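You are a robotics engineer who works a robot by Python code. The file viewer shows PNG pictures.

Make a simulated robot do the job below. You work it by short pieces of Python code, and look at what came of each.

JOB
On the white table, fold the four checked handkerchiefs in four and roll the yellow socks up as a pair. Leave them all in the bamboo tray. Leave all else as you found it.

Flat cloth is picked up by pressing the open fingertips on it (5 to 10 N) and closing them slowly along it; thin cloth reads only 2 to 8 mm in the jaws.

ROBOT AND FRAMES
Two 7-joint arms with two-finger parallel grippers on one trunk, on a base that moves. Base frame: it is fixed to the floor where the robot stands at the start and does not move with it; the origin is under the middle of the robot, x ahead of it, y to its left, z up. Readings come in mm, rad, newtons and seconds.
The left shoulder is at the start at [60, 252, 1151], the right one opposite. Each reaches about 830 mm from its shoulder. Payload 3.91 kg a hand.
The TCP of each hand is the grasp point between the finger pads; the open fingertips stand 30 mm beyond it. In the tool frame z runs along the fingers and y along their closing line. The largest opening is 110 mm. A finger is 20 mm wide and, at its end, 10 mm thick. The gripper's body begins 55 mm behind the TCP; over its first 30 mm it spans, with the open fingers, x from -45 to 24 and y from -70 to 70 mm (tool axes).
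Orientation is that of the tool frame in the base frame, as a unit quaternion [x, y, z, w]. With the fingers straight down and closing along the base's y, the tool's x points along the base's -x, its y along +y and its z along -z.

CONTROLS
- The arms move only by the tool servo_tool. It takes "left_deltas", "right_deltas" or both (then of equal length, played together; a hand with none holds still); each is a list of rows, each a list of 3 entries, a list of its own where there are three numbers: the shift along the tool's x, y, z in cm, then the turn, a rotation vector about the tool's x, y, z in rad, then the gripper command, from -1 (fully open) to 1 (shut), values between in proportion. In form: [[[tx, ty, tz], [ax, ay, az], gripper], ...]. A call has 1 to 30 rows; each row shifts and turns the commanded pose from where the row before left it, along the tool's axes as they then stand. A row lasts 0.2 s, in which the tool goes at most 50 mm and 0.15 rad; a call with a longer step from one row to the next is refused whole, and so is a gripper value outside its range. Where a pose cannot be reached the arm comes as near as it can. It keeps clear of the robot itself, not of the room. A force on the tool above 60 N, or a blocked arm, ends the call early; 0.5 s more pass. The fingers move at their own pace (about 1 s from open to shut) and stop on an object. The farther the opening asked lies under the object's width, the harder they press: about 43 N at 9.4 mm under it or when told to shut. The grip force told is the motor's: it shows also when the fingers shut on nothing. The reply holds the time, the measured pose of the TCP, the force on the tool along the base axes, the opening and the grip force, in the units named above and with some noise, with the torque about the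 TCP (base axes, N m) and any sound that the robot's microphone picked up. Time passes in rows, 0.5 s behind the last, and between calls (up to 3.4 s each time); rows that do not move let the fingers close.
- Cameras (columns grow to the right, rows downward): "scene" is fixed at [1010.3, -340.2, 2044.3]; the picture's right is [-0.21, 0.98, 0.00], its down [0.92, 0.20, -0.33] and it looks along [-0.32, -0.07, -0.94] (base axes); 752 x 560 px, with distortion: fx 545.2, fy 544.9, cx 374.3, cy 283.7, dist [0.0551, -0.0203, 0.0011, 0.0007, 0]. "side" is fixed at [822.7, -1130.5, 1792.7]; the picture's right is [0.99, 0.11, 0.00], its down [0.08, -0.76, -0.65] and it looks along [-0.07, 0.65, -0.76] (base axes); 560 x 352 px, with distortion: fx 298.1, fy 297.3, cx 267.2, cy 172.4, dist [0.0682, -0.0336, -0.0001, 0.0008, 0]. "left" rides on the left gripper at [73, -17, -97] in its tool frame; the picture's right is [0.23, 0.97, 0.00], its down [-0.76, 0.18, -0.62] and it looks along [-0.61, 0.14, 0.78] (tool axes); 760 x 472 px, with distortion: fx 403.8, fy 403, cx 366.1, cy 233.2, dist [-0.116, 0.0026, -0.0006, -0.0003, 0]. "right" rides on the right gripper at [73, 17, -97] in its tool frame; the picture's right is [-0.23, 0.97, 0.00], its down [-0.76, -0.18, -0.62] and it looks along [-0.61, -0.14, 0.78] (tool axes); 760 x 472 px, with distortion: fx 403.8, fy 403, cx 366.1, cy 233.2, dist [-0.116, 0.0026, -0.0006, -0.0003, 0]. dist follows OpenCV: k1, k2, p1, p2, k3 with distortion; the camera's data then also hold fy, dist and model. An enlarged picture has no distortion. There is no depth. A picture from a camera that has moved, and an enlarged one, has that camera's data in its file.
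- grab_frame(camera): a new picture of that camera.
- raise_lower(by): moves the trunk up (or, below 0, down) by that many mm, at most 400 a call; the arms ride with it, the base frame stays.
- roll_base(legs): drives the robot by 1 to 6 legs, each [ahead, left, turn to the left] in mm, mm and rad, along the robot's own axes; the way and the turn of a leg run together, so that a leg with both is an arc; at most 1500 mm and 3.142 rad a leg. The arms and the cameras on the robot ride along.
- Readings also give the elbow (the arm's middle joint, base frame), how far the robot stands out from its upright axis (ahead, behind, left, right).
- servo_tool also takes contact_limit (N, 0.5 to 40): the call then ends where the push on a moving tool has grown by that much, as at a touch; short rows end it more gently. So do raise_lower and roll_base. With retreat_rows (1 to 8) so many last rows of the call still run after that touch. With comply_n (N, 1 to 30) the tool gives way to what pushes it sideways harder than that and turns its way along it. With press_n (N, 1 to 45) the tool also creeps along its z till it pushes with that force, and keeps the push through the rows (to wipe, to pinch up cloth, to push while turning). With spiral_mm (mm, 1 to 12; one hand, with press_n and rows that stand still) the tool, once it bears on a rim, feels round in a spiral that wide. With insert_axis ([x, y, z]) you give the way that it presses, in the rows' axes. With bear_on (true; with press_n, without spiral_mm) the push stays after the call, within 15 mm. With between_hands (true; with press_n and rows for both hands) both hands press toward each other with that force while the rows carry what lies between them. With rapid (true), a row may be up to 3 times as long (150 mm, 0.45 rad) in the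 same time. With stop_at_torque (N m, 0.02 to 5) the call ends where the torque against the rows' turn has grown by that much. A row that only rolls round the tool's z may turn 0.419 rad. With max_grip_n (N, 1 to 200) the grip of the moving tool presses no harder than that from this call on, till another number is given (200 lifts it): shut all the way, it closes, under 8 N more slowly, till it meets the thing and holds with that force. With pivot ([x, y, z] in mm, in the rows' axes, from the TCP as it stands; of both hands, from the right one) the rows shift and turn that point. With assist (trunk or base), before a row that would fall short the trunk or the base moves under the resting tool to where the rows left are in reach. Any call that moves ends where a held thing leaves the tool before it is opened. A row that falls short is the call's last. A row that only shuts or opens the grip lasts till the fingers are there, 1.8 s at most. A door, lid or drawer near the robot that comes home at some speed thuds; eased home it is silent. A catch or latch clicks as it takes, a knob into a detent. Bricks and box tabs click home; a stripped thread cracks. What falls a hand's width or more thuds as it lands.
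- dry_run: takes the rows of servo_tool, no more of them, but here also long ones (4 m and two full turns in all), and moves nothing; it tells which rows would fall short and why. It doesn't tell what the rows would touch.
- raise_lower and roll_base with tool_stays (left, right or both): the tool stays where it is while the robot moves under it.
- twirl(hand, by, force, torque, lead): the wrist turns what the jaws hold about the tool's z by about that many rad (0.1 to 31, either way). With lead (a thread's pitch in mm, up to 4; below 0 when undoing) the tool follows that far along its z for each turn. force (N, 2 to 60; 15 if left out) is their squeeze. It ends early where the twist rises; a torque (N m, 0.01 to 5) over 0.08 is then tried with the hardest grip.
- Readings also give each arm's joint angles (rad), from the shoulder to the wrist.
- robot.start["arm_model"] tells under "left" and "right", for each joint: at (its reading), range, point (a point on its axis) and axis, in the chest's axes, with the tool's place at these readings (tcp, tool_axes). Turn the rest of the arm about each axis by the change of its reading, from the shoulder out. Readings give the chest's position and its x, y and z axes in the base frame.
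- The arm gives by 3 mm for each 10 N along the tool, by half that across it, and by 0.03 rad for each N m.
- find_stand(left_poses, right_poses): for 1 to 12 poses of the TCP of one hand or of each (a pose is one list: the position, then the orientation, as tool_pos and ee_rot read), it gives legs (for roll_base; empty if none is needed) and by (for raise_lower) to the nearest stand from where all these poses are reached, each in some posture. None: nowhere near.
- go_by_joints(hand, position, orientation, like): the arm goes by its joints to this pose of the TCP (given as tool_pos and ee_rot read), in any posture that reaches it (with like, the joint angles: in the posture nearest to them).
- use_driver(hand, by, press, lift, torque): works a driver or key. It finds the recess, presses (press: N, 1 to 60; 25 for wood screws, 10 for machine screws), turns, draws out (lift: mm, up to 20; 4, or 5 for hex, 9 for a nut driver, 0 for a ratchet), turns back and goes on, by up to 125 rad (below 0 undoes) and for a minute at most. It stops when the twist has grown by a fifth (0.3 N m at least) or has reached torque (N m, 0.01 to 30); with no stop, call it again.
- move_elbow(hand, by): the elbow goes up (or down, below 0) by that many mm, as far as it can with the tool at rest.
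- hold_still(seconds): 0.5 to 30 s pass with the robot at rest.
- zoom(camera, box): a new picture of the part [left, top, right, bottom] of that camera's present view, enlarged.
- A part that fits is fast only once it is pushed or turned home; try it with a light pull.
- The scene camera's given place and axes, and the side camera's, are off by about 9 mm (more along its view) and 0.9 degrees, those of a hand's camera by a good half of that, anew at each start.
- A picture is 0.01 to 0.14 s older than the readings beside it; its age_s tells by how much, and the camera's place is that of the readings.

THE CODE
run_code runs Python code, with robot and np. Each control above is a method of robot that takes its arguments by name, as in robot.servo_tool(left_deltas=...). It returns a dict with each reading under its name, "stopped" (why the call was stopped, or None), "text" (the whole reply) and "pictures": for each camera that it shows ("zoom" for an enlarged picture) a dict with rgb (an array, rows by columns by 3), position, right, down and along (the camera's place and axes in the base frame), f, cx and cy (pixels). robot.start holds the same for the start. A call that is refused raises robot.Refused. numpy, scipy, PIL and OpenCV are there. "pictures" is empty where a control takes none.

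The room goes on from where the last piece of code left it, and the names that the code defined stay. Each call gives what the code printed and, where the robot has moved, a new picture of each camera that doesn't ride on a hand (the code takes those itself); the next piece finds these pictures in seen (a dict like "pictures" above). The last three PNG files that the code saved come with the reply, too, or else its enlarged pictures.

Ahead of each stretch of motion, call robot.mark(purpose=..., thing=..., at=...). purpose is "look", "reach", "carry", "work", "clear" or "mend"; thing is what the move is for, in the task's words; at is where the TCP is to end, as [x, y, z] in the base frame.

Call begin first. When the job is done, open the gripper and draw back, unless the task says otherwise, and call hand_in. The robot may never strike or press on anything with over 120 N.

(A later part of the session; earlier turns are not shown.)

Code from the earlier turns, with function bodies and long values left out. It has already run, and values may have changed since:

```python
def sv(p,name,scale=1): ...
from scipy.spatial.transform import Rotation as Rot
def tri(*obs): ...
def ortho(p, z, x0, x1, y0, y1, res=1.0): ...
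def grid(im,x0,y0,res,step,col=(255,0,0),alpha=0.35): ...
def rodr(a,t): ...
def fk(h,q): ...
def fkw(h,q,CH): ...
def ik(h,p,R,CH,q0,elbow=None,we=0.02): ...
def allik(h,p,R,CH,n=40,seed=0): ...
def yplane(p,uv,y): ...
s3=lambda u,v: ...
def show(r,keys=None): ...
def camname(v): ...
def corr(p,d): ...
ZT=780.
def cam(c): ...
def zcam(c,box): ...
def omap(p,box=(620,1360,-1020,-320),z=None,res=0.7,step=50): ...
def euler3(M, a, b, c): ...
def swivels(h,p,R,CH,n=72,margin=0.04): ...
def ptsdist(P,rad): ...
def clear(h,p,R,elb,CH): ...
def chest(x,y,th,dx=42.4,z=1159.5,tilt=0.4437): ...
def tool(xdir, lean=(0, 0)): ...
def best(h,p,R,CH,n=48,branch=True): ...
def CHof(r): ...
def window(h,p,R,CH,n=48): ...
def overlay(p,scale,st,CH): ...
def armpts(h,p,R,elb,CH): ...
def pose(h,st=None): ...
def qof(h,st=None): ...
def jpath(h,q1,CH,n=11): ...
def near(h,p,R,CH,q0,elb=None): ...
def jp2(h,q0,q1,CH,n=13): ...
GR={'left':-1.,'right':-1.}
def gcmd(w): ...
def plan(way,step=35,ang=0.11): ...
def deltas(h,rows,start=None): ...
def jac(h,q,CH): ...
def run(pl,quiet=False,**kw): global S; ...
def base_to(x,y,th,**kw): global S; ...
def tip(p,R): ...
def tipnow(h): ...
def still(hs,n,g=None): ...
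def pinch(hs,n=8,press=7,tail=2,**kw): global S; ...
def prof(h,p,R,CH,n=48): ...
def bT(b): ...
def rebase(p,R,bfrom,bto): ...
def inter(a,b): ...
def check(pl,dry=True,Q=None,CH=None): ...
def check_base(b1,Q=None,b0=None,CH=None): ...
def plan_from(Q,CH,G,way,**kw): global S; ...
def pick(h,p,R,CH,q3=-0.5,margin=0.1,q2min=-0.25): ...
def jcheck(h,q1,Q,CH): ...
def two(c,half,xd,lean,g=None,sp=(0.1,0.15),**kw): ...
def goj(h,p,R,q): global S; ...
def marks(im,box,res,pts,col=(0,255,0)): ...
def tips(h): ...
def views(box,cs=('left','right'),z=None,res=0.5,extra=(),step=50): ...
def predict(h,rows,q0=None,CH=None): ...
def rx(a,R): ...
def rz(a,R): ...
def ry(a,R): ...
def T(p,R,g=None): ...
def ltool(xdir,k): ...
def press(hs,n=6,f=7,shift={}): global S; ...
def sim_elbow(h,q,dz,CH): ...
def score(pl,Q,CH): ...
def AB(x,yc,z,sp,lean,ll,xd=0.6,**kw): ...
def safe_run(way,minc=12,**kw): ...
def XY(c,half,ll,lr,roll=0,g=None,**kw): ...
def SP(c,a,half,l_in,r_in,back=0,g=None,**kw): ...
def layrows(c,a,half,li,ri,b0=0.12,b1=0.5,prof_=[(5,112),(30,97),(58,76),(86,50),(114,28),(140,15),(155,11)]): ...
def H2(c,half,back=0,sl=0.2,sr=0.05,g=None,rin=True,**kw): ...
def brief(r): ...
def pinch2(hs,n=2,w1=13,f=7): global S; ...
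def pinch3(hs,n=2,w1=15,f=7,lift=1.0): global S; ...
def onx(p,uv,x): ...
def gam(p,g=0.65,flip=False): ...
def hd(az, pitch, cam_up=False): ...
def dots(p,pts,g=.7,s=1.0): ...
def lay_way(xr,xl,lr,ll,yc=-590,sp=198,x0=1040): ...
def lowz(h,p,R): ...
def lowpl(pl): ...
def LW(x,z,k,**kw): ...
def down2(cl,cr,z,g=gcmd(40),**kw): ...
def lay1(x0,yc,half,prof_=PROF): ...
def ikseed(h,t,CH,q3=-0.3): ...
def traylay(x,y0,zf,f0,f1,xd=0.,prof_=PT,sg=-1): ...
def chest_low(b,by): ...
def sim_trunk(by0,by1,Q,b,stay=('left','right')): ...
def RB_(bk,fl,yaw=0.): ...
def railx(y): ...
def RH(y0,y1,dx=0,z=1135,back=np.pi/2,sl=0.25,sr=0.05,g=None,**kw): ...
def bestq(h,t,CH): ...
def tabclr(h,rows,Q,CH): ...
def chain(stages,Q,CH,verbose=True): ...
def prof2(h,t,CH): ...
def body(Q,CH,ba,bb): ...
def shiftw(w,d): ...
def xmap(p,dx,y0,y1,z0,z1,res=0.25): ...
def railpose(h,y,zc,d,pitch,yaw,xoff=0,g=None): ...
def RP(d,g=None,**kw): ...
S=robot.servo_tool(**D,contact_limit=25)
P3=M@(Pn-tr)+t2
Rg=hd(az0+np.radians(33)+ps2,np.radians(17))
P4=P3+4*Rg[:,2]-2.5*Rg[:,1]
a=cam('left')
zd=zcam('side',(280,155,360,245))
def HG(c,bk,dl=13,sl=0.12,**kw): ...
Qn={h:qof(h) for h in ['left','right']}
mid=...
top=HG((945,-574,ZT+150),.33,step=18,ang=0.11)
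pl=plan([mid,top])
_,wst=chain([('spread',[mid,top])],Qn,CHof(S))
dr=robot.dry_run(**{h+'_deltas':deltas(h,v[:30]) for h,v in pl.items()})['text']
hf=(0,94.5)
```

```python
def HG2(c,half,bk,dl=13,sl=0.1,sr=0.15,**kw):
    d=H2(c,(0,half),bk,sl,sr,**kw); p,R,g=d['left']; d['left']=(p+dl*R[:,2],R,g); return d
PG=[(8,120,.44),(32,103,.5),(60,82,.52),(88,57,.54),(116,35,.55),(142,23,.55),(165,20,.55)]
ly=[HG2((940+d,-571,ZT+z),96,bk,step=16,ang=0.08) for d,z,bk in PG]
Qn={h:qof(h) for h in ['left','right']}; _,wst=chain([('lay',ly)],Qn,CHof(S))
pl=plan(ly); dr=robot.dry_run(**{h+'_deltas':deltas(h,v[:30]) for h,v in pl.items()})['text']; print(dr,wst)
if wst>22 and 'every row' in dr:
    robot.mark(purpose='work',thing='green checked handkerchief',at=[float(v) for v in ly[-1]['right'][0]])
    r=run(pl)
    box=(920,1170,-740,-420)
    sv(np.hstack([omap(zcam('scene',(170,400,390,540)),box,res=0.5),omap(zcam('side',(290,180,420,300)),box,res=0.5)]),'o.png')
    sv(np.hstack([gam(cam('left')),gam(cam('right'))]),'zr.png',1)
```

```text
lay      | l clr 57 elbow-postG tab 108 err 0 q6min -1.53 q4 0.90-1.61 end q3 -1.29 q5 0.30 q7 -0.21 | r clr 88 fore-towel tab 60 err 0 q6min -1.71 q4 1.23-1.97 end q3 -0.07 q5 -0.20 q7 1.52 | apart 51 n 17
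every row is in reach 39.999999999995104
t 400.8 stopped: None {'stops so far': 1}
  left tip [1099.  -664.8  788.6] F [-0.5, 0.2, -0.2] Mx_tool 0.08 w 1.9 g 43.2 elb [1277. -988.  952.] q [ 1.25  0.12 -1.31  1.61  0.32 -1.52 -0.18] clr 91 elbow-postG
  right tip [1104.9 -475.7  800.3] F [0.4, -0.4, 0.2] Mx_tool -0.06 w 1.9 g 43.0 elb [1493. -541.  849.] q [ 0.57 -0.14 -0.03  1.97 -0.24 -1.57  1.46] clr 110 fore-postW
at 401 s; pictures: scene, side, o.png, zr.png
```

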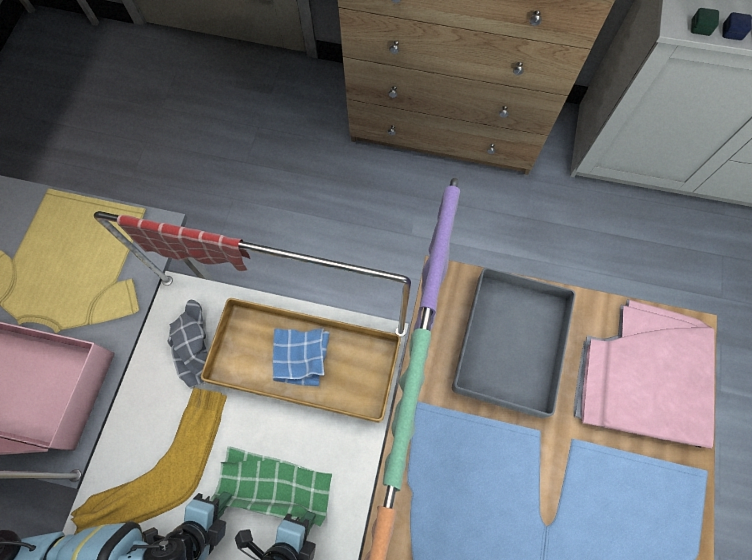

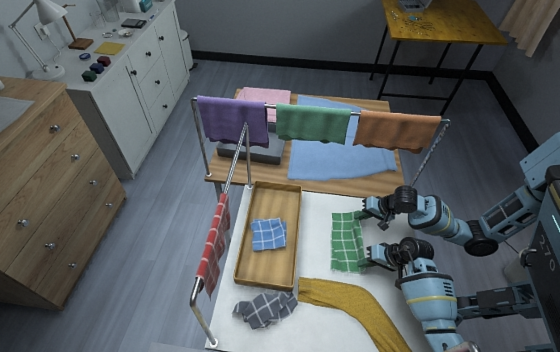

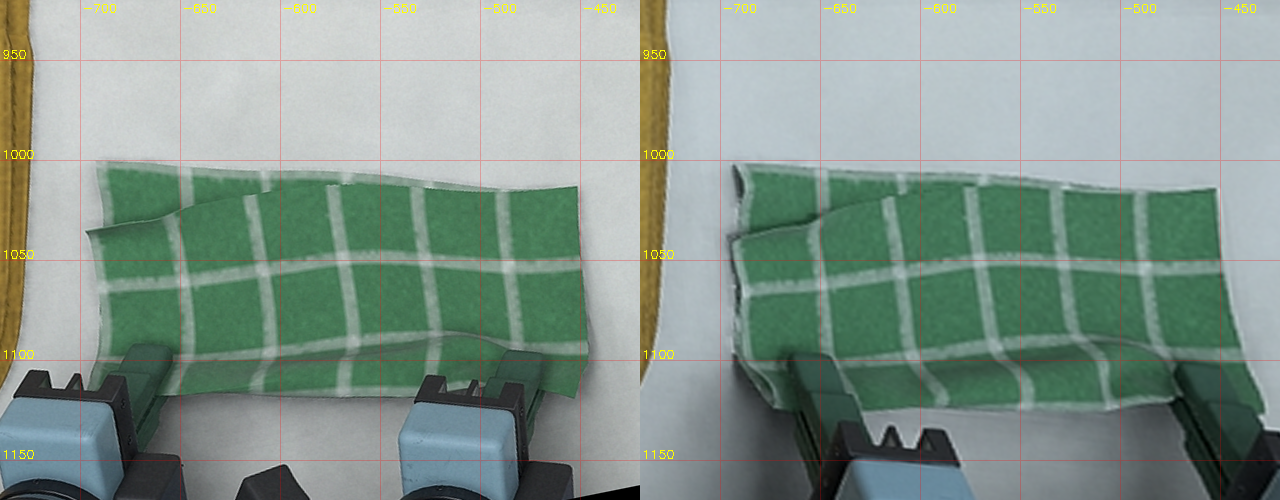

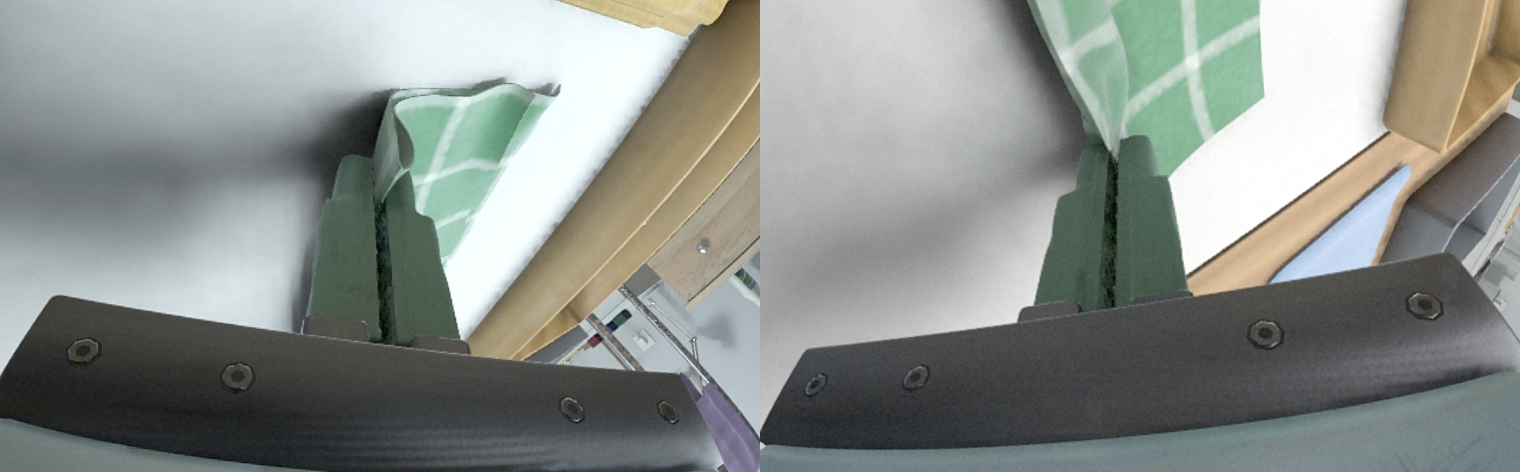

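```python
RLn=pose('left')[1]; RRn=pose('right')[1]; tl=tipnow('left'); tr=tipnow('right')
rel=[dict(left=T(tl+(1,0,4),RLn,gcmd(18)),right=T(tr+(0,0,-1),RRn,gcmd(18)),n=3),
     dict(left=T(tl+(24,0,40),RLn,gcmd(22)),right=T(tr+(16,0,28),RRn,gcmd(26)),step=16)]
park=T((1255,-745,850),tool(-1.3,(-0.7,0.35)),gcmd(30))
way=rel+[dict(left=park,right=T((1062,-572,ZT+55),tool(0,(-0.1,0)),gcmd(46)),step=25,ang=0.13)]
Qn={h:qof(h) for h in ['left','right']}; _,wst=chain([('go',way),('dn',[dict(right=T((1062,-572,ZT+2),tool(0,(0,0))))])],Qn,CHof(S))
pl=plan(way); dr=robot.dry_run(**{h+'_deltas':deltas(h,v[:30]) for h,v in pl.items()})['text']; print(dr,wst)
if wst>22 and 'every row' in dr:
    robot.mark(purpose='reach',thing='green checked handkerchief',at=[float(v) for v in way[-1]['right'][0]])
    r=run(pl)
    box=(960,1170,-740,-420)
    sv(np.hstack([views(box,cs=('right',),z=ZT+3)[0],omap(zcam('side',(290,180,420,300)),box,res=0.5,z=ZT+3)]),'o.png')
    sv(np.hstack([gam(cam('left')),gam(cam('right'))]),'zr.png',1)
```

```text
go       | l clr 85 elbow-postG tab 64 err 0 q6min -1.67 q4 1.61-2.42 end q3 -1.45 q5 -0.25 q7 0.30 | r clr 53 elbow-postW tab 76 err 0 q6min -1.96 q4 1.48-2.07 end q3 -0.52 q5 0.43 q7 0.45 | apart 48 n 19
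dn       | r clr 57 elbow-postW tab 96 err 0 q6min -1.92 q4 1.28-1.39 end q3 -0.54 q5 0.43 q7 0.41 | apart 186 n 2
every row is in reach 39.999999999995936
t 405.2 stopped: None {'stops so far': 1}
  left tip [1254.9 -745.5  850.3] F [-0.5, 0.3, -0.2] Mx_tool 0.01 w 30.0 g 0.1 elb [ 1366. -1116.   901.] q [ 0.91  0.48 -1.44  2.42 -0.25 -1.6   0.28] clr 189 fore-postG
  right tip [1061.2 -571.4  835. ] F [0.4, -0.2, 0.1] Mx_tool 0.03 w 47.0 g 0.2 elb [1350. -477.  928.] q [ 1.09  0.04 -0.42  1.48  0.29 -1.98  0.36] clr 78 elbow-postW
at 405 s; pictures: scene, side, o.png, zr.png
```

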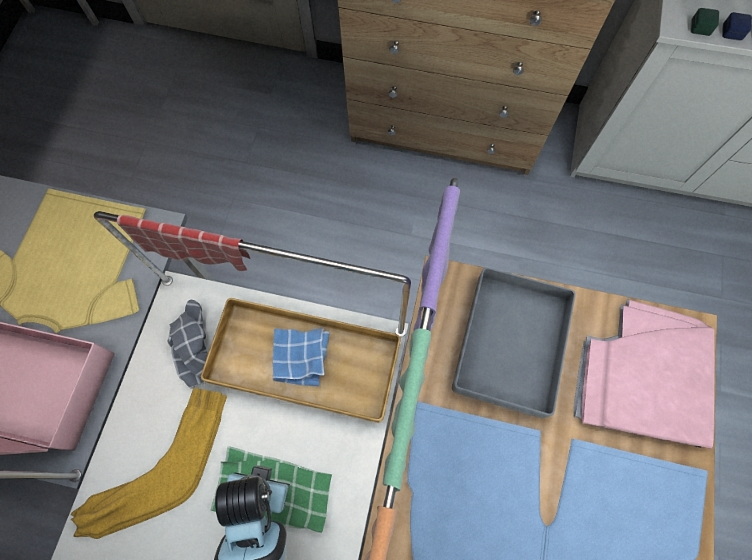

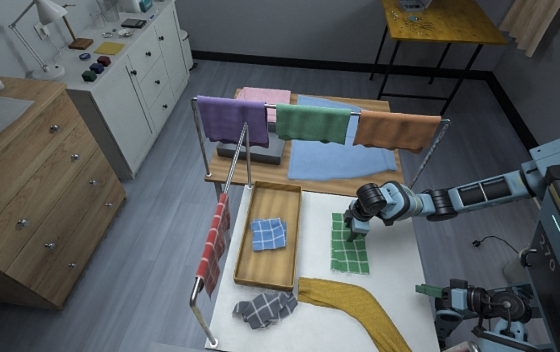

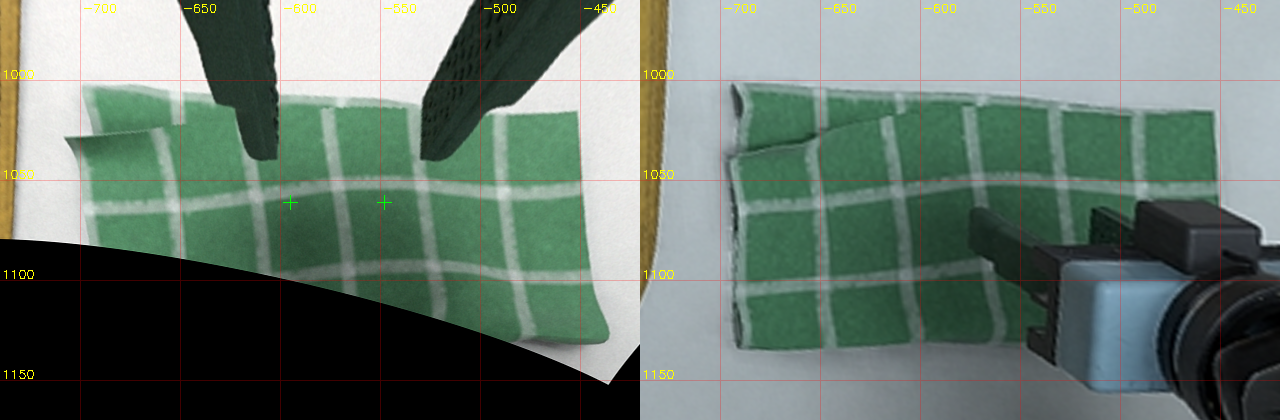

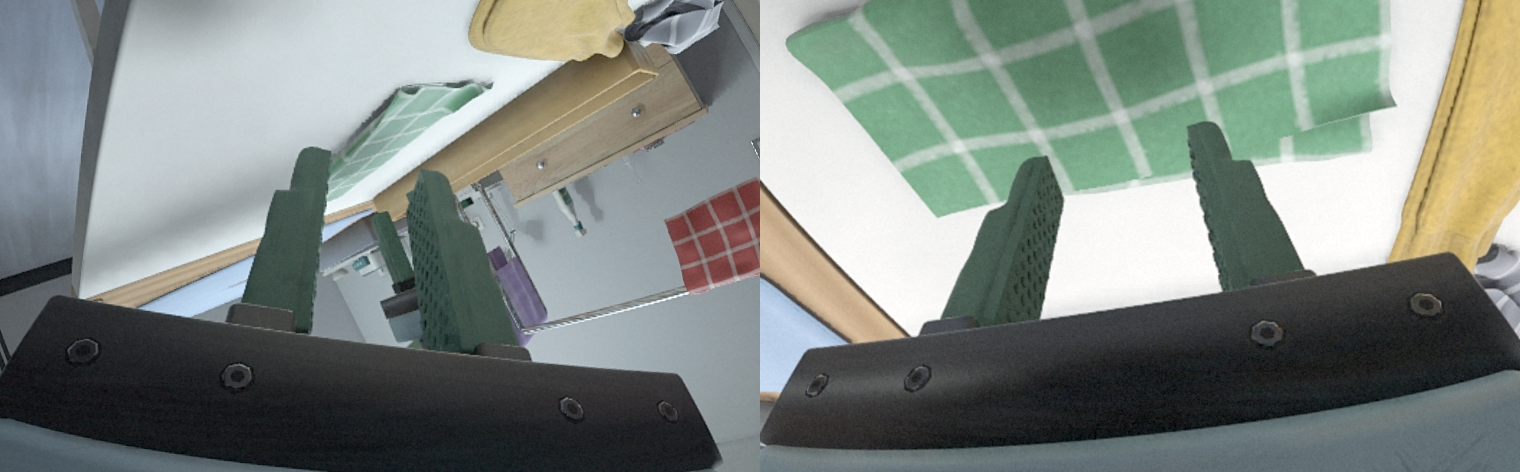

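```python
def pinch_mid(c,xd,thing,f=8):
    global S
    w=[dict(right=T((c[0],c[1],ZT+22),tool(xd,(-0.03,0))),step=17),dict(right=T((c[0],c[1],ZT+5.5),tool(xd,(0,0))),step=9)]
    robot.mark(purpose='reach',thing=thing,at=[float(v) for v in w[-1]['right'][0]])
    r=safe_run(w); r=press(['right'],n=3,f=f); r=pinch3(['right'],n=3,w1=17,f=f); return r
r=pinch_mid((1068,-571),0.035,'green checked handkerchief')
ps0=zcam('scene',(200,430,350,545)); a0=cam('right')
if 1.2<r['right_grip_width']<5:
    w=[dict(right=T((1060,-571,ZT+50),tool(0.035,(-0.1,0))),step=12)]
    robot.mark(purpose='work',thing='green checked handkerchief',at=[float(v) for v in w[-1]['right'][0]])
    r=safe_run(w)
sv(np.hstack([gam(ps0),gam(zcam('scene',(200,430,350,545)))]),'z2.png',1.); sv(gam(zcam('side',(315,200,385,285)),.55),'z1.png',2); sv(np.hstack([gam(a0),gam(cam('right'))]),'zr.png')
```

```text
clear/err {'right': (67, 0)}
t 406.5 stopped: None {'stops so far': 1}
  left tip [1254.7 -745.5  850.4] F [-0.5, 0.3, -0.2] Mx_tool 0.02 w 30.0 g 0.0 elb [ 1366. -1116.   901.] q [ 0.91  0.48 -1.44  2.42 -0.25 -1.6   0.28] clr 189 fore-postG
  right tip [1068.8 -571.5  786. ] F [0.2, -0.3, 0.2] Mx_tool 0.04 w 47.0 g 0.0 elb [1353. -480.  925.] q [ 1.08  0.04 -0.43  1.33  0.31 -1.93  0.3 ] clr 82 elbow-postW
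t 407.7 stopped: None {'stops so far': 1}
  left tip [1254.9 -745.9  850.3] F [-0.6, 0.3, -0.2] Mx_tool 0.02 w 30.0 g 0.0 elb [ 1366. -1116.   901.] q [ 0.91  0.48 -1.44  2.42 -0.25 -1.6   0.28] clr 189 fore-postG
  right tip [1068.2 -571.9  781.2] F [1.1, 0.6, 8.6] Mx_tool 0.11 w 45.9 g 0.0 elb [1354. -481.  924.] q [ 1.08  0.03 -0.44  1.32  0.3  -1.91  0.3 ] clr 83 elbow-postW
slow: 409.1 [(16.6, 1.3)]
t 410.7 stopped: None {'stops so far': 1}
  left tip [1254.7 -746.3  850.7] F [-0.6, 0.3, -0.1] Mx_tool 0.03 w 30.0 g 0.0 elb [ 1366. -1116.   901.] q [ 0.91  0.48 -1.44  2.42 -0.25 -1.6   0.28] clr 189 fore-postG
  right tip [1068.1 -571.8  781.1] F [-0.5, -0.2, 6.2] Mx_tool 0.03 w 8.1 g 34.0 elb [1353. -481.  924.] q [ 1.08  0.03 -0.43  1.32  0.3  -1.91  0.3 ] clr 83 elbow-postW
at 411 s; pictures: scene, side, z2.png, z1.png, zr.png
```

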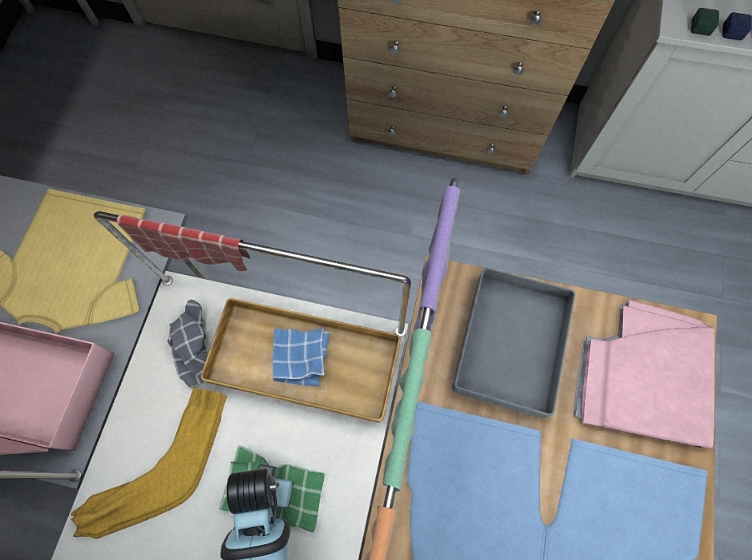

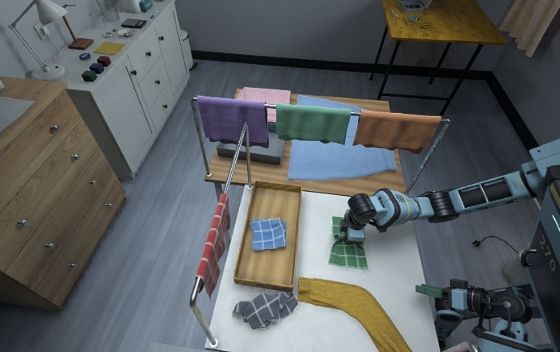

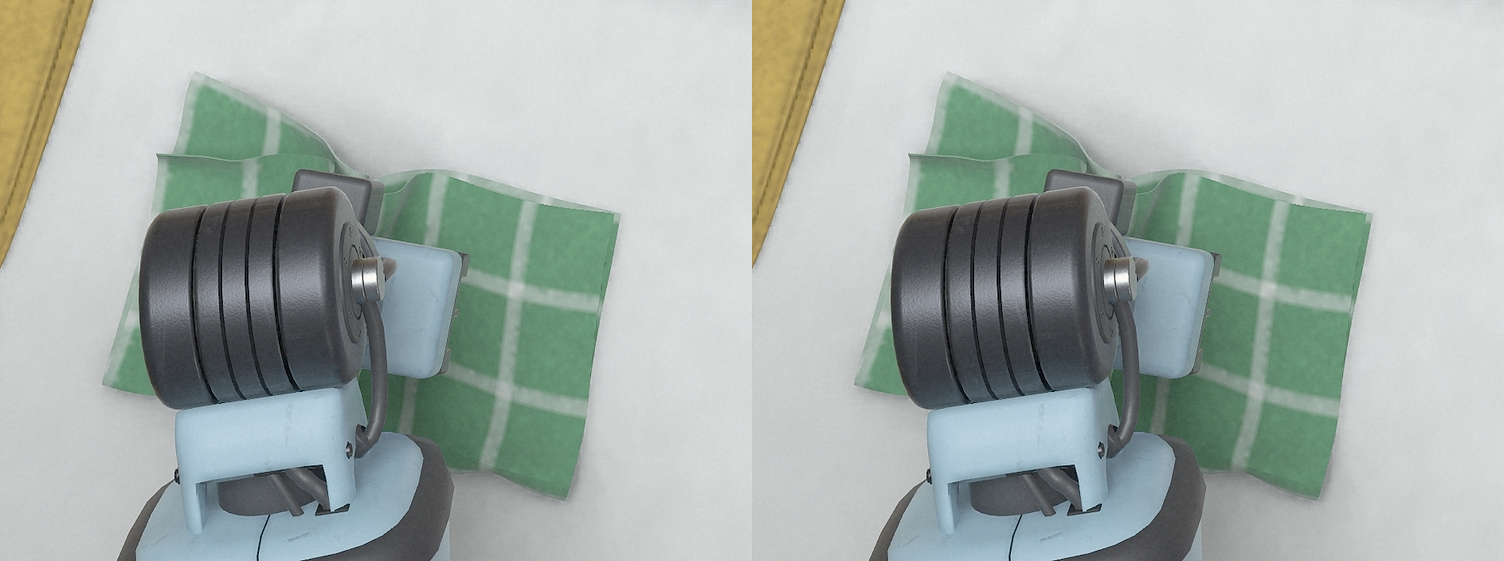

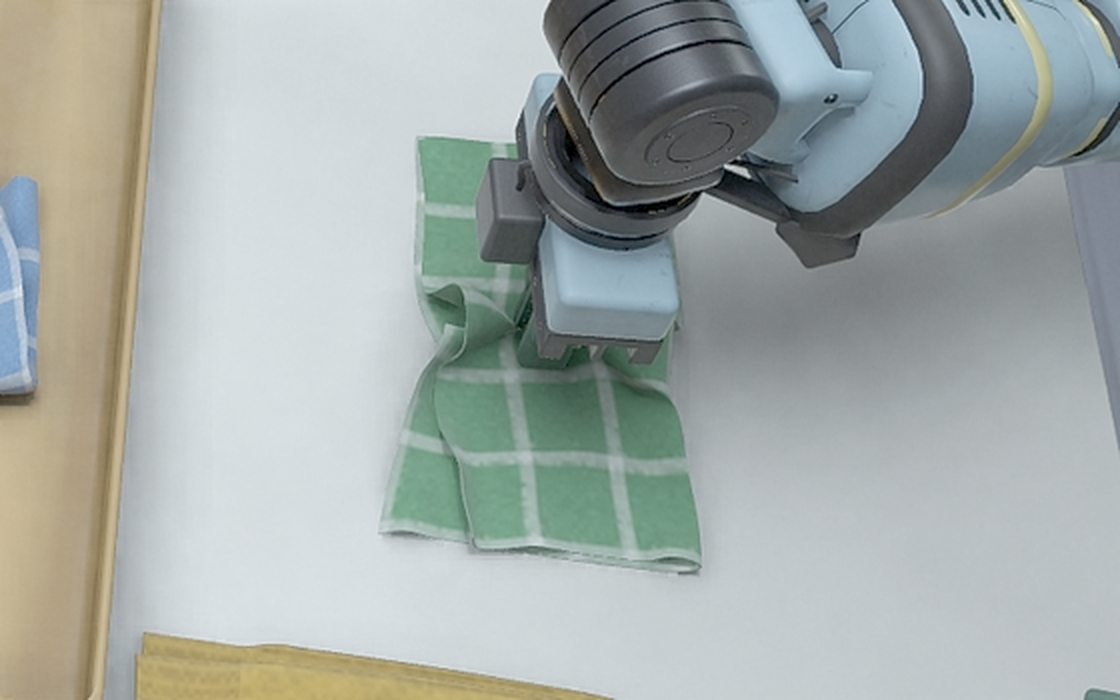

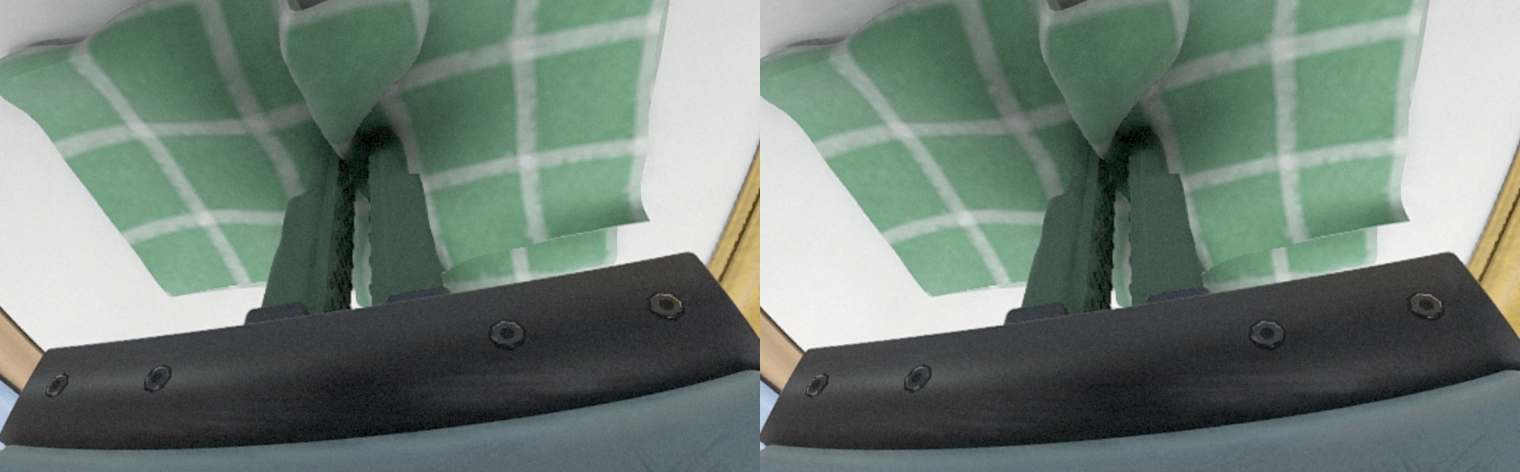

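```python
def regrip(h='right',w1=18,f=6,dy=0.):
    global S
    g=gcmd(w1)
    S=robot.servo_tool(**{h+'_deltas':[[[0,0,-0.18],[0,0,0],g],[[0,dy/10,-0.12],[0,0,0],g],[[0,0,0],[0,0,0],g]]}); GR[h]=g; brief(S)
    press([h],n=3,f=f)
    GR[h]=1.; S=robot.servo_tool(**{h+'_deltas':[[[0,0,-0.02],[0,0,0],1.] for i in range(5)]}); brief(S); return S
robot.mark(purpose='mend',thing='green checked handkerchief',at=[float(v) for v in pose('right')[0]])
r=regrip(dy=1.5)
sv(gam(zcam('side',(315,200,385,285)),.55),'z1.png',2); sv(gam(zcam('right',(230,0,500,230)),.55),'zr.png',1.5)
```

```text
t 411.4 stopped: None {'stops so far': 1}
  left tip [1254.4 -746.2  850.6] F [-0.6, 0.4, -0.2] Mx_tool 0.02 w 30.0 g 0.0 elb [ 1366. -1116.   901.] q [ 0.91  0.48 -1.44  2.42 -0.25 -1.6   0.28] clr 189 fore-postG
  right tip [1069.1 -572.7  781.4] F [0.1, 0.0, 1.0] Mx_tool 0.05 w 18.1 g 0.2 elb [1354. -481.  924.] q [ 1.07  0.03 -0.44  1.32  0.3  -1.92  0.3 ] clr 83 elbow-postW
t 412.4 stopped: None {'stops so far': 1}
  left tip [1255.  -746.2  850.6] F [-0.6, 0.3, -0.2] Mx_tool 0.02 w 30.0 g 0.0 elb [ 1366. -1116.   901.] q [ 0.91  0.48 -1.44  2.42 -0.25 -1.6   0.28] clr 190 fore-postG
  right tip [1068.8 -572.7  781.1] F [1.2, 0.2, 6.7] Mx_tool 0.09 w 18.1 g 0.1 elb [1354. -481.  924.] q [ 1.08  0.03 -0.44  1.32  0.3  -1.91  0.3 ] clr 83 elbow-postW
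t 414.2 stopped: None {'stops so far': 1}
  left tip [1254.6 -746.2  850.5] F [-0.6, 0.3, -0.3] Mx_tool 0.02 w 30.0 g 0.1 elb [ 1366. -1116.   901.] q [ 0.91  0.48 -1.44  2.42 -0.25 -1.6   0.28] clr 189 fore-postG
  right tip [1068.9 -573.1  781.2] F [-0.6, 0.0, 4.3] Mx_tool 0.06 w 7.0 g 37.4 elb [1354. -481.  923.] q [ 1.07  0.03 -0.44  1.33  0.3  -1.91  0.3 ] clr 83 elbow-postW
at 414 s; pictures: scene, side, z1.png, zr.png
```

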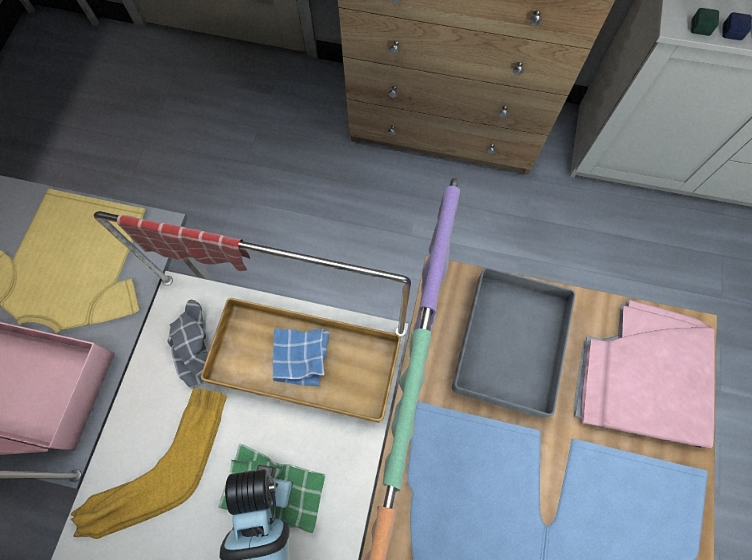

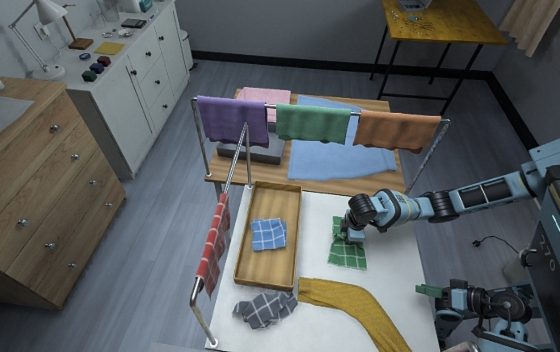

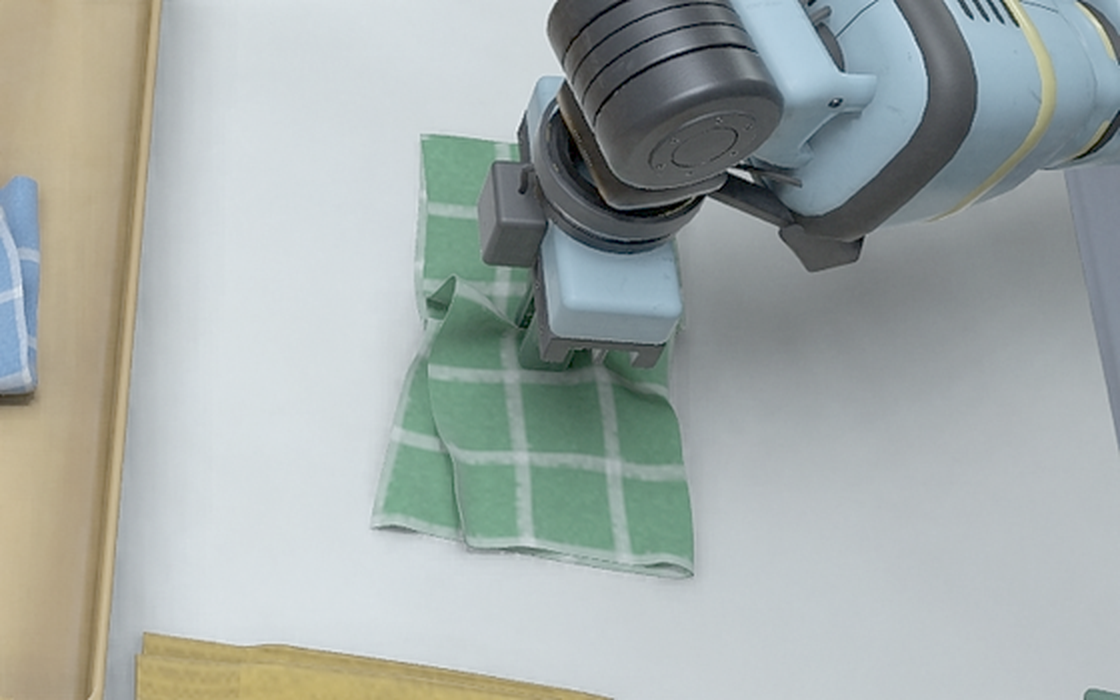

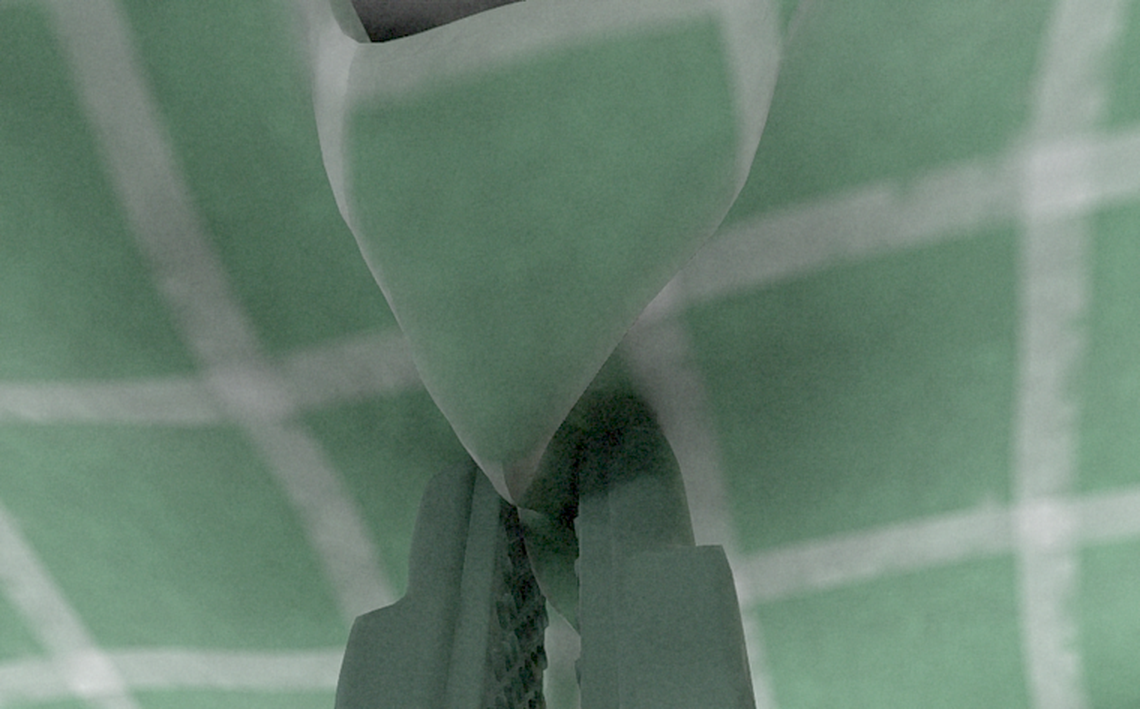

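```python
D={'right_deltas':[[[0,0,0],[0,0,0],float(gcmd(w_))] for w_ in (16,26,36,46,49)]}
S=robot.servo_tool(**D,press_n=6); GR['right']=gcmd(49); brief(S)
box=(960,1170,-740,-420)
sv(gam(zcam('side',(315,200,385,285)),.55),'z1.png',2); sv(gam(cam('right'),.55),'zr.png',1.5); sv(gam(zcam('scene',(200,430,350,545))),'z2.png',1.2)
```

```text
t 415.8 stopped: None {'stops so far': 1}
  left tip [1254.7 -746.3  850.6] F [-0.5, 0.4, -0.3] Mx_tool 0.01 w 30.0 g 0.0 elb [ 1366. -1116.   901.] q [ 0.91  0.48 -1.44  2.42 -0.25 -1.6   0.28] clr 189 fore-postG
  right tip [1068.6 -574.   781.2] F [-0.3, -1.7, 5.8] Mx_tool 0.08 w 48.5 g 0.1 elb [1354. -482.  924.] q [ 1.07  0.03 -0.44  1.32  0.3  -1.91  0.3 ] clr 84 elbow-postW
at 416 s; pictures: scene, side, z1.png, zr.png, z2.png
```

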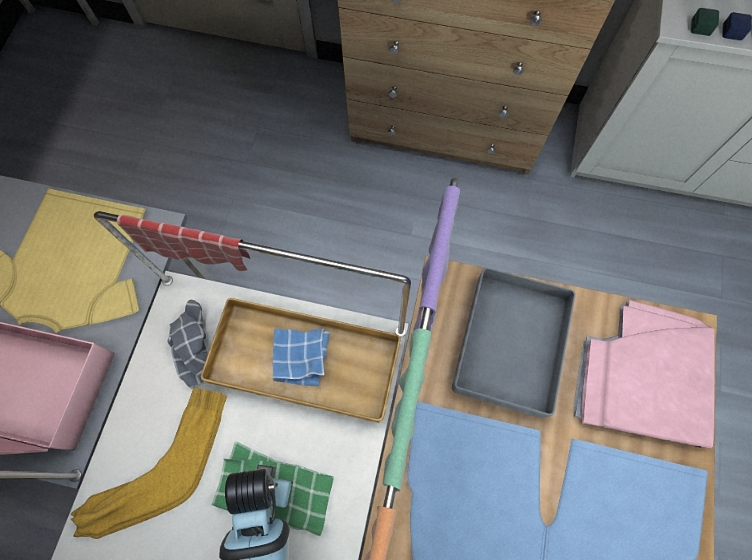

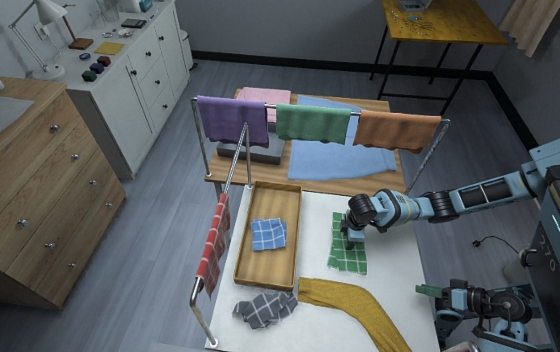

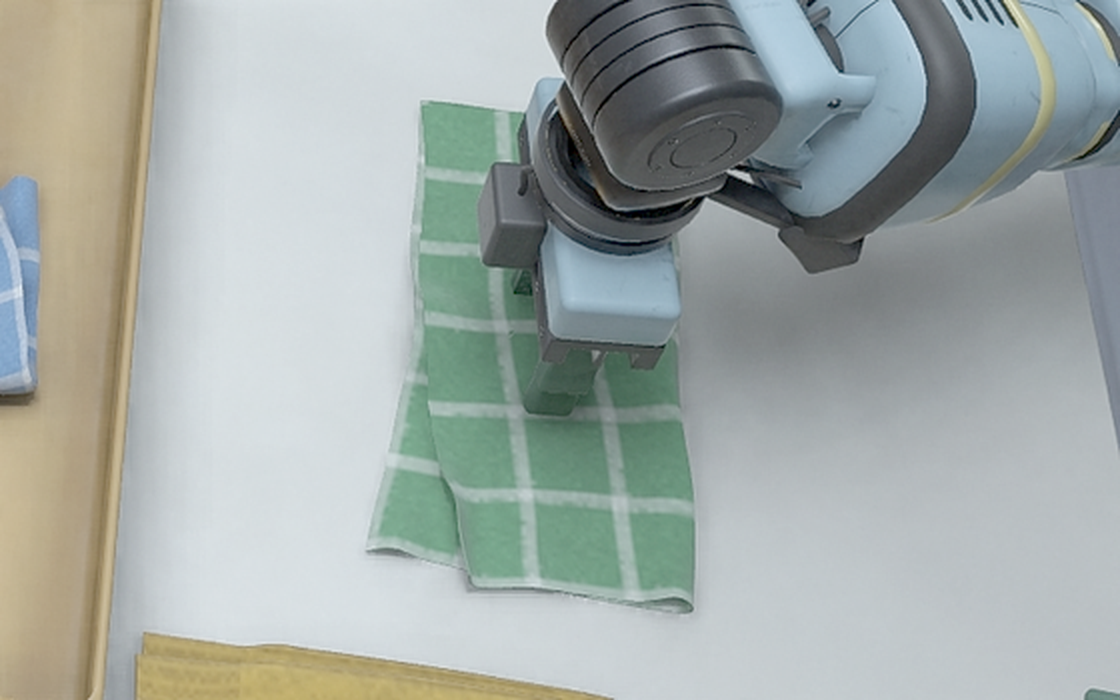

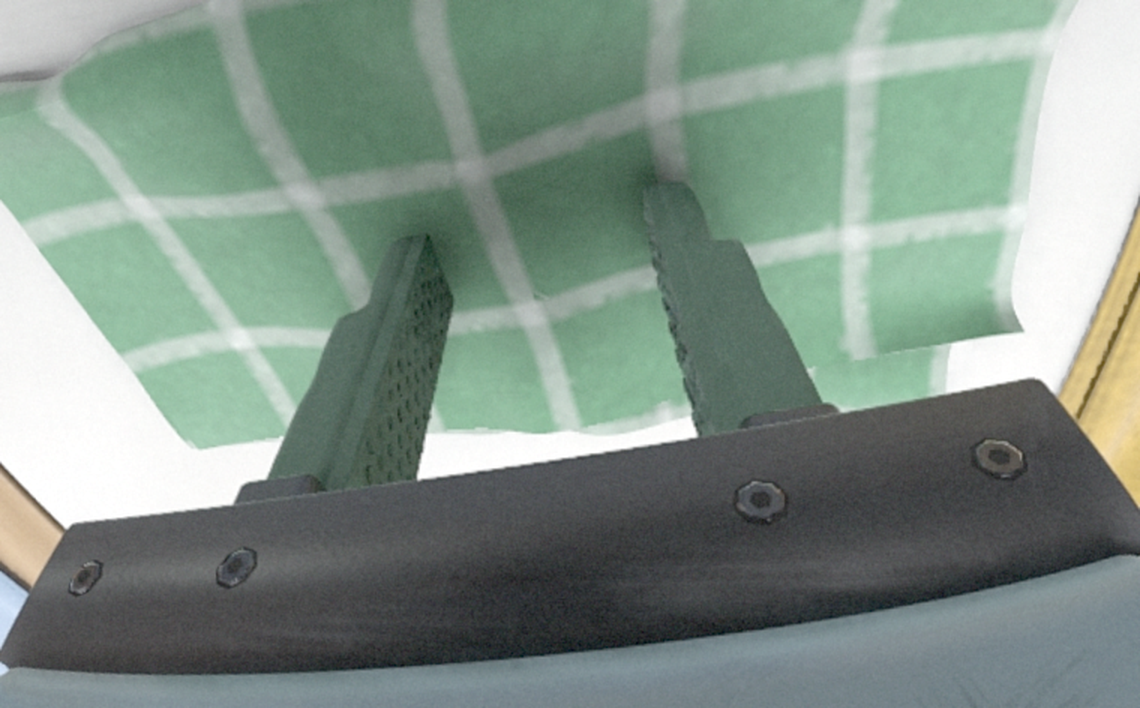

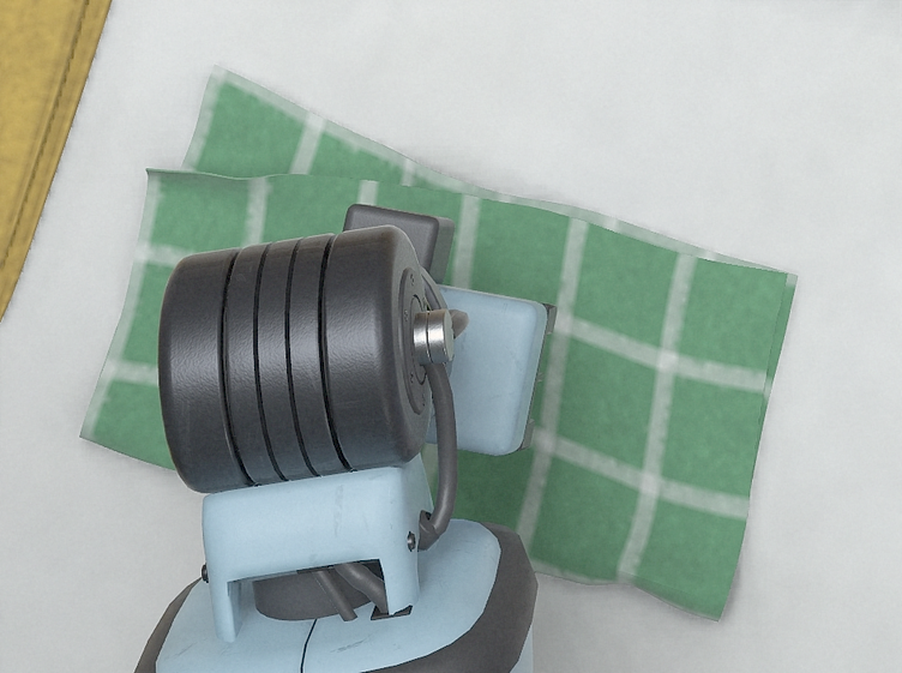

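```python
t0=tipnow('right'); R0=tool(0.035,(0,0))
w=[dict(right=T(t0+(0,0,7),R0),step=8),dict(right=T((t0[0]+1,t0[1]+7.5,ZT+8),R0,gcmd(54)),n=2)]
r=safe_run(w)
a=cam('right'); sv(gam(a,.55),'zr0.png',1.5)
r=press(['right'],n=4,f=8); a=cam('right'); sv(gam(a,.55),'zr0.png',1.5)
```

```text
clear/err {'right': (80, 0)}
t 416.8 stopped: None {'stops so far': 1}
  left tip [1254.4 -746.1  850.7] F [-0.5, 0.3, -0.2] Mx_tool 0.02 w 30.0 g 0.0 elb [ 1366. -1116.   901.] q [ 0.91  0.48 -1.44  2.42 -0.25 -1.6   0.28] clr 189 fore-postG
  right tip [1069.9 -565.6  785.2] F [0.1, -0.5, 0.1] Mx_tool 0.08 w 54.4 g 0.0 elb [1354. -477.  924.] q [ 1.08  0.04 -0.42  1.33  0.31 -1.93  0.29] clr 79 elbow-postW
t 417.7 stopped: None {'stops so far': 1}
  left tip [1255.3 -746.1  850.7] F [-0.6, 0.2, -0.3] Mx_tool 0.02 w 30.0 g 0.0 elb [ 1367. -1116.   901.] q [ 0.91  0.48 -1.44  2.42 -0.25 -1.6   0.28] clr 190 fore-postG
  right tip [1069.  -565.3  781. ] F [2.1, -0.2, 9.8] Mx_tool 0.18 w 54.4 g 0.2 elb [1354. -477.  924.] q [ 1.07  0.04 -0.43  1.32  0.31 -1.92  0.29] clr 79 elbow-postW
at 418 s; pictures: scene, side, zr0.png
```

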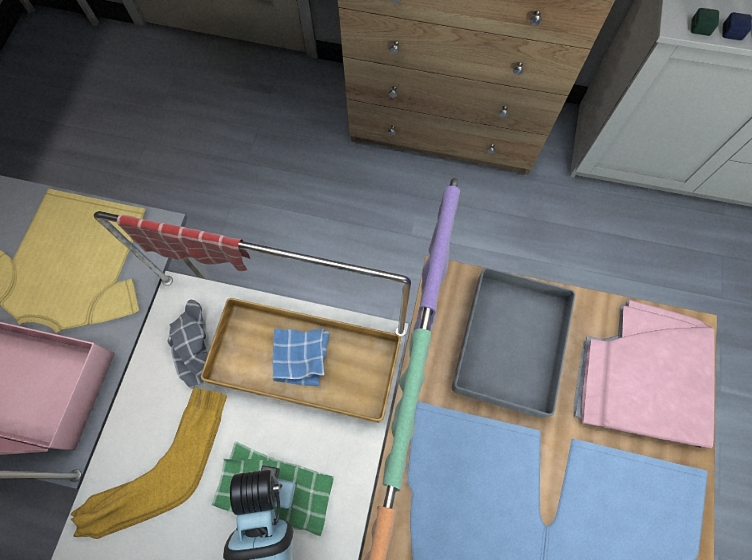

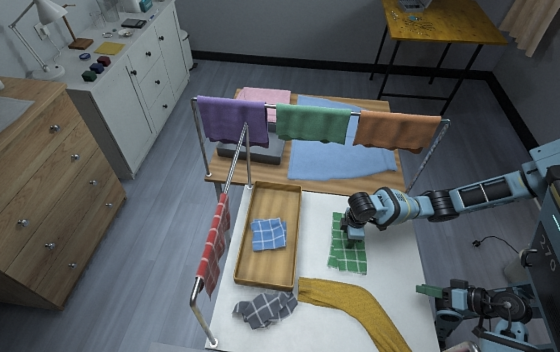

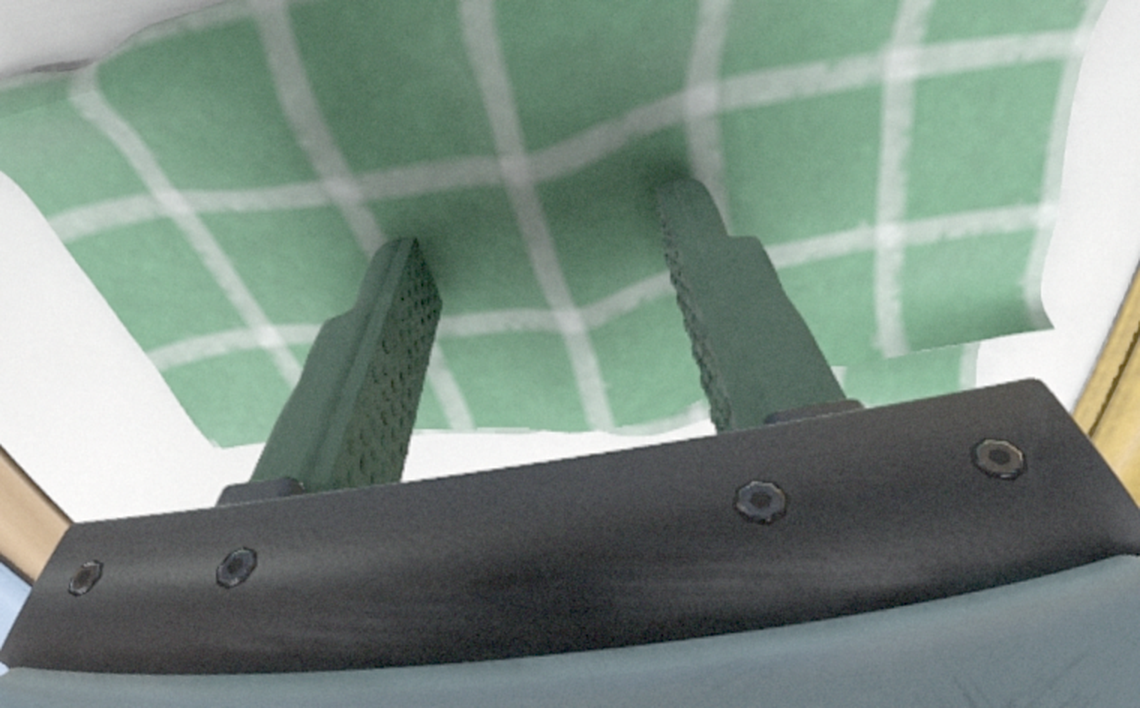

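```python
r=pinch3(['right'],n=7,w1=16,f=8)
ps0=zcam('scene',(200,430,350,545)); a0=cam('right')
sv(gam(ps0),'z2.png',1.); sv(gam(zcam('side',(315,200,385,285)),.55),'z1.png',2); sv(gam(zcam('right',(230,0,500,230)),.55),'zr.png',1.5)
```

```text
slow: 425.7 [(13.7, 1.0)]
t 427.3 stopped: None {'stops so far': 1}
  left tip [1254.8 -746.3  850.7] F [-0.5, 0.2, -0.2] Mx_tool 0.02 w 30.0 g 0.0 elb [ 1366. -1116.   901.] q [ 0.91  0.48 -1.44  2.42 -0.25 -1.6   0.28] clr 189 fore-postG
  right tip [1068.6 -565.9  781.1] F [-0.1, -0.2, 7.9] Mx_tool 0.07 w 2.6 g 42.9 elb [1355. -477.  924.] q [ 1.07  0.04 -0.42  1.32  0.31 -1.92  0.29] clr 79 elbow-postW
at 427 s; pictures: scene, side, z2.png, z1.png, zr.png
```

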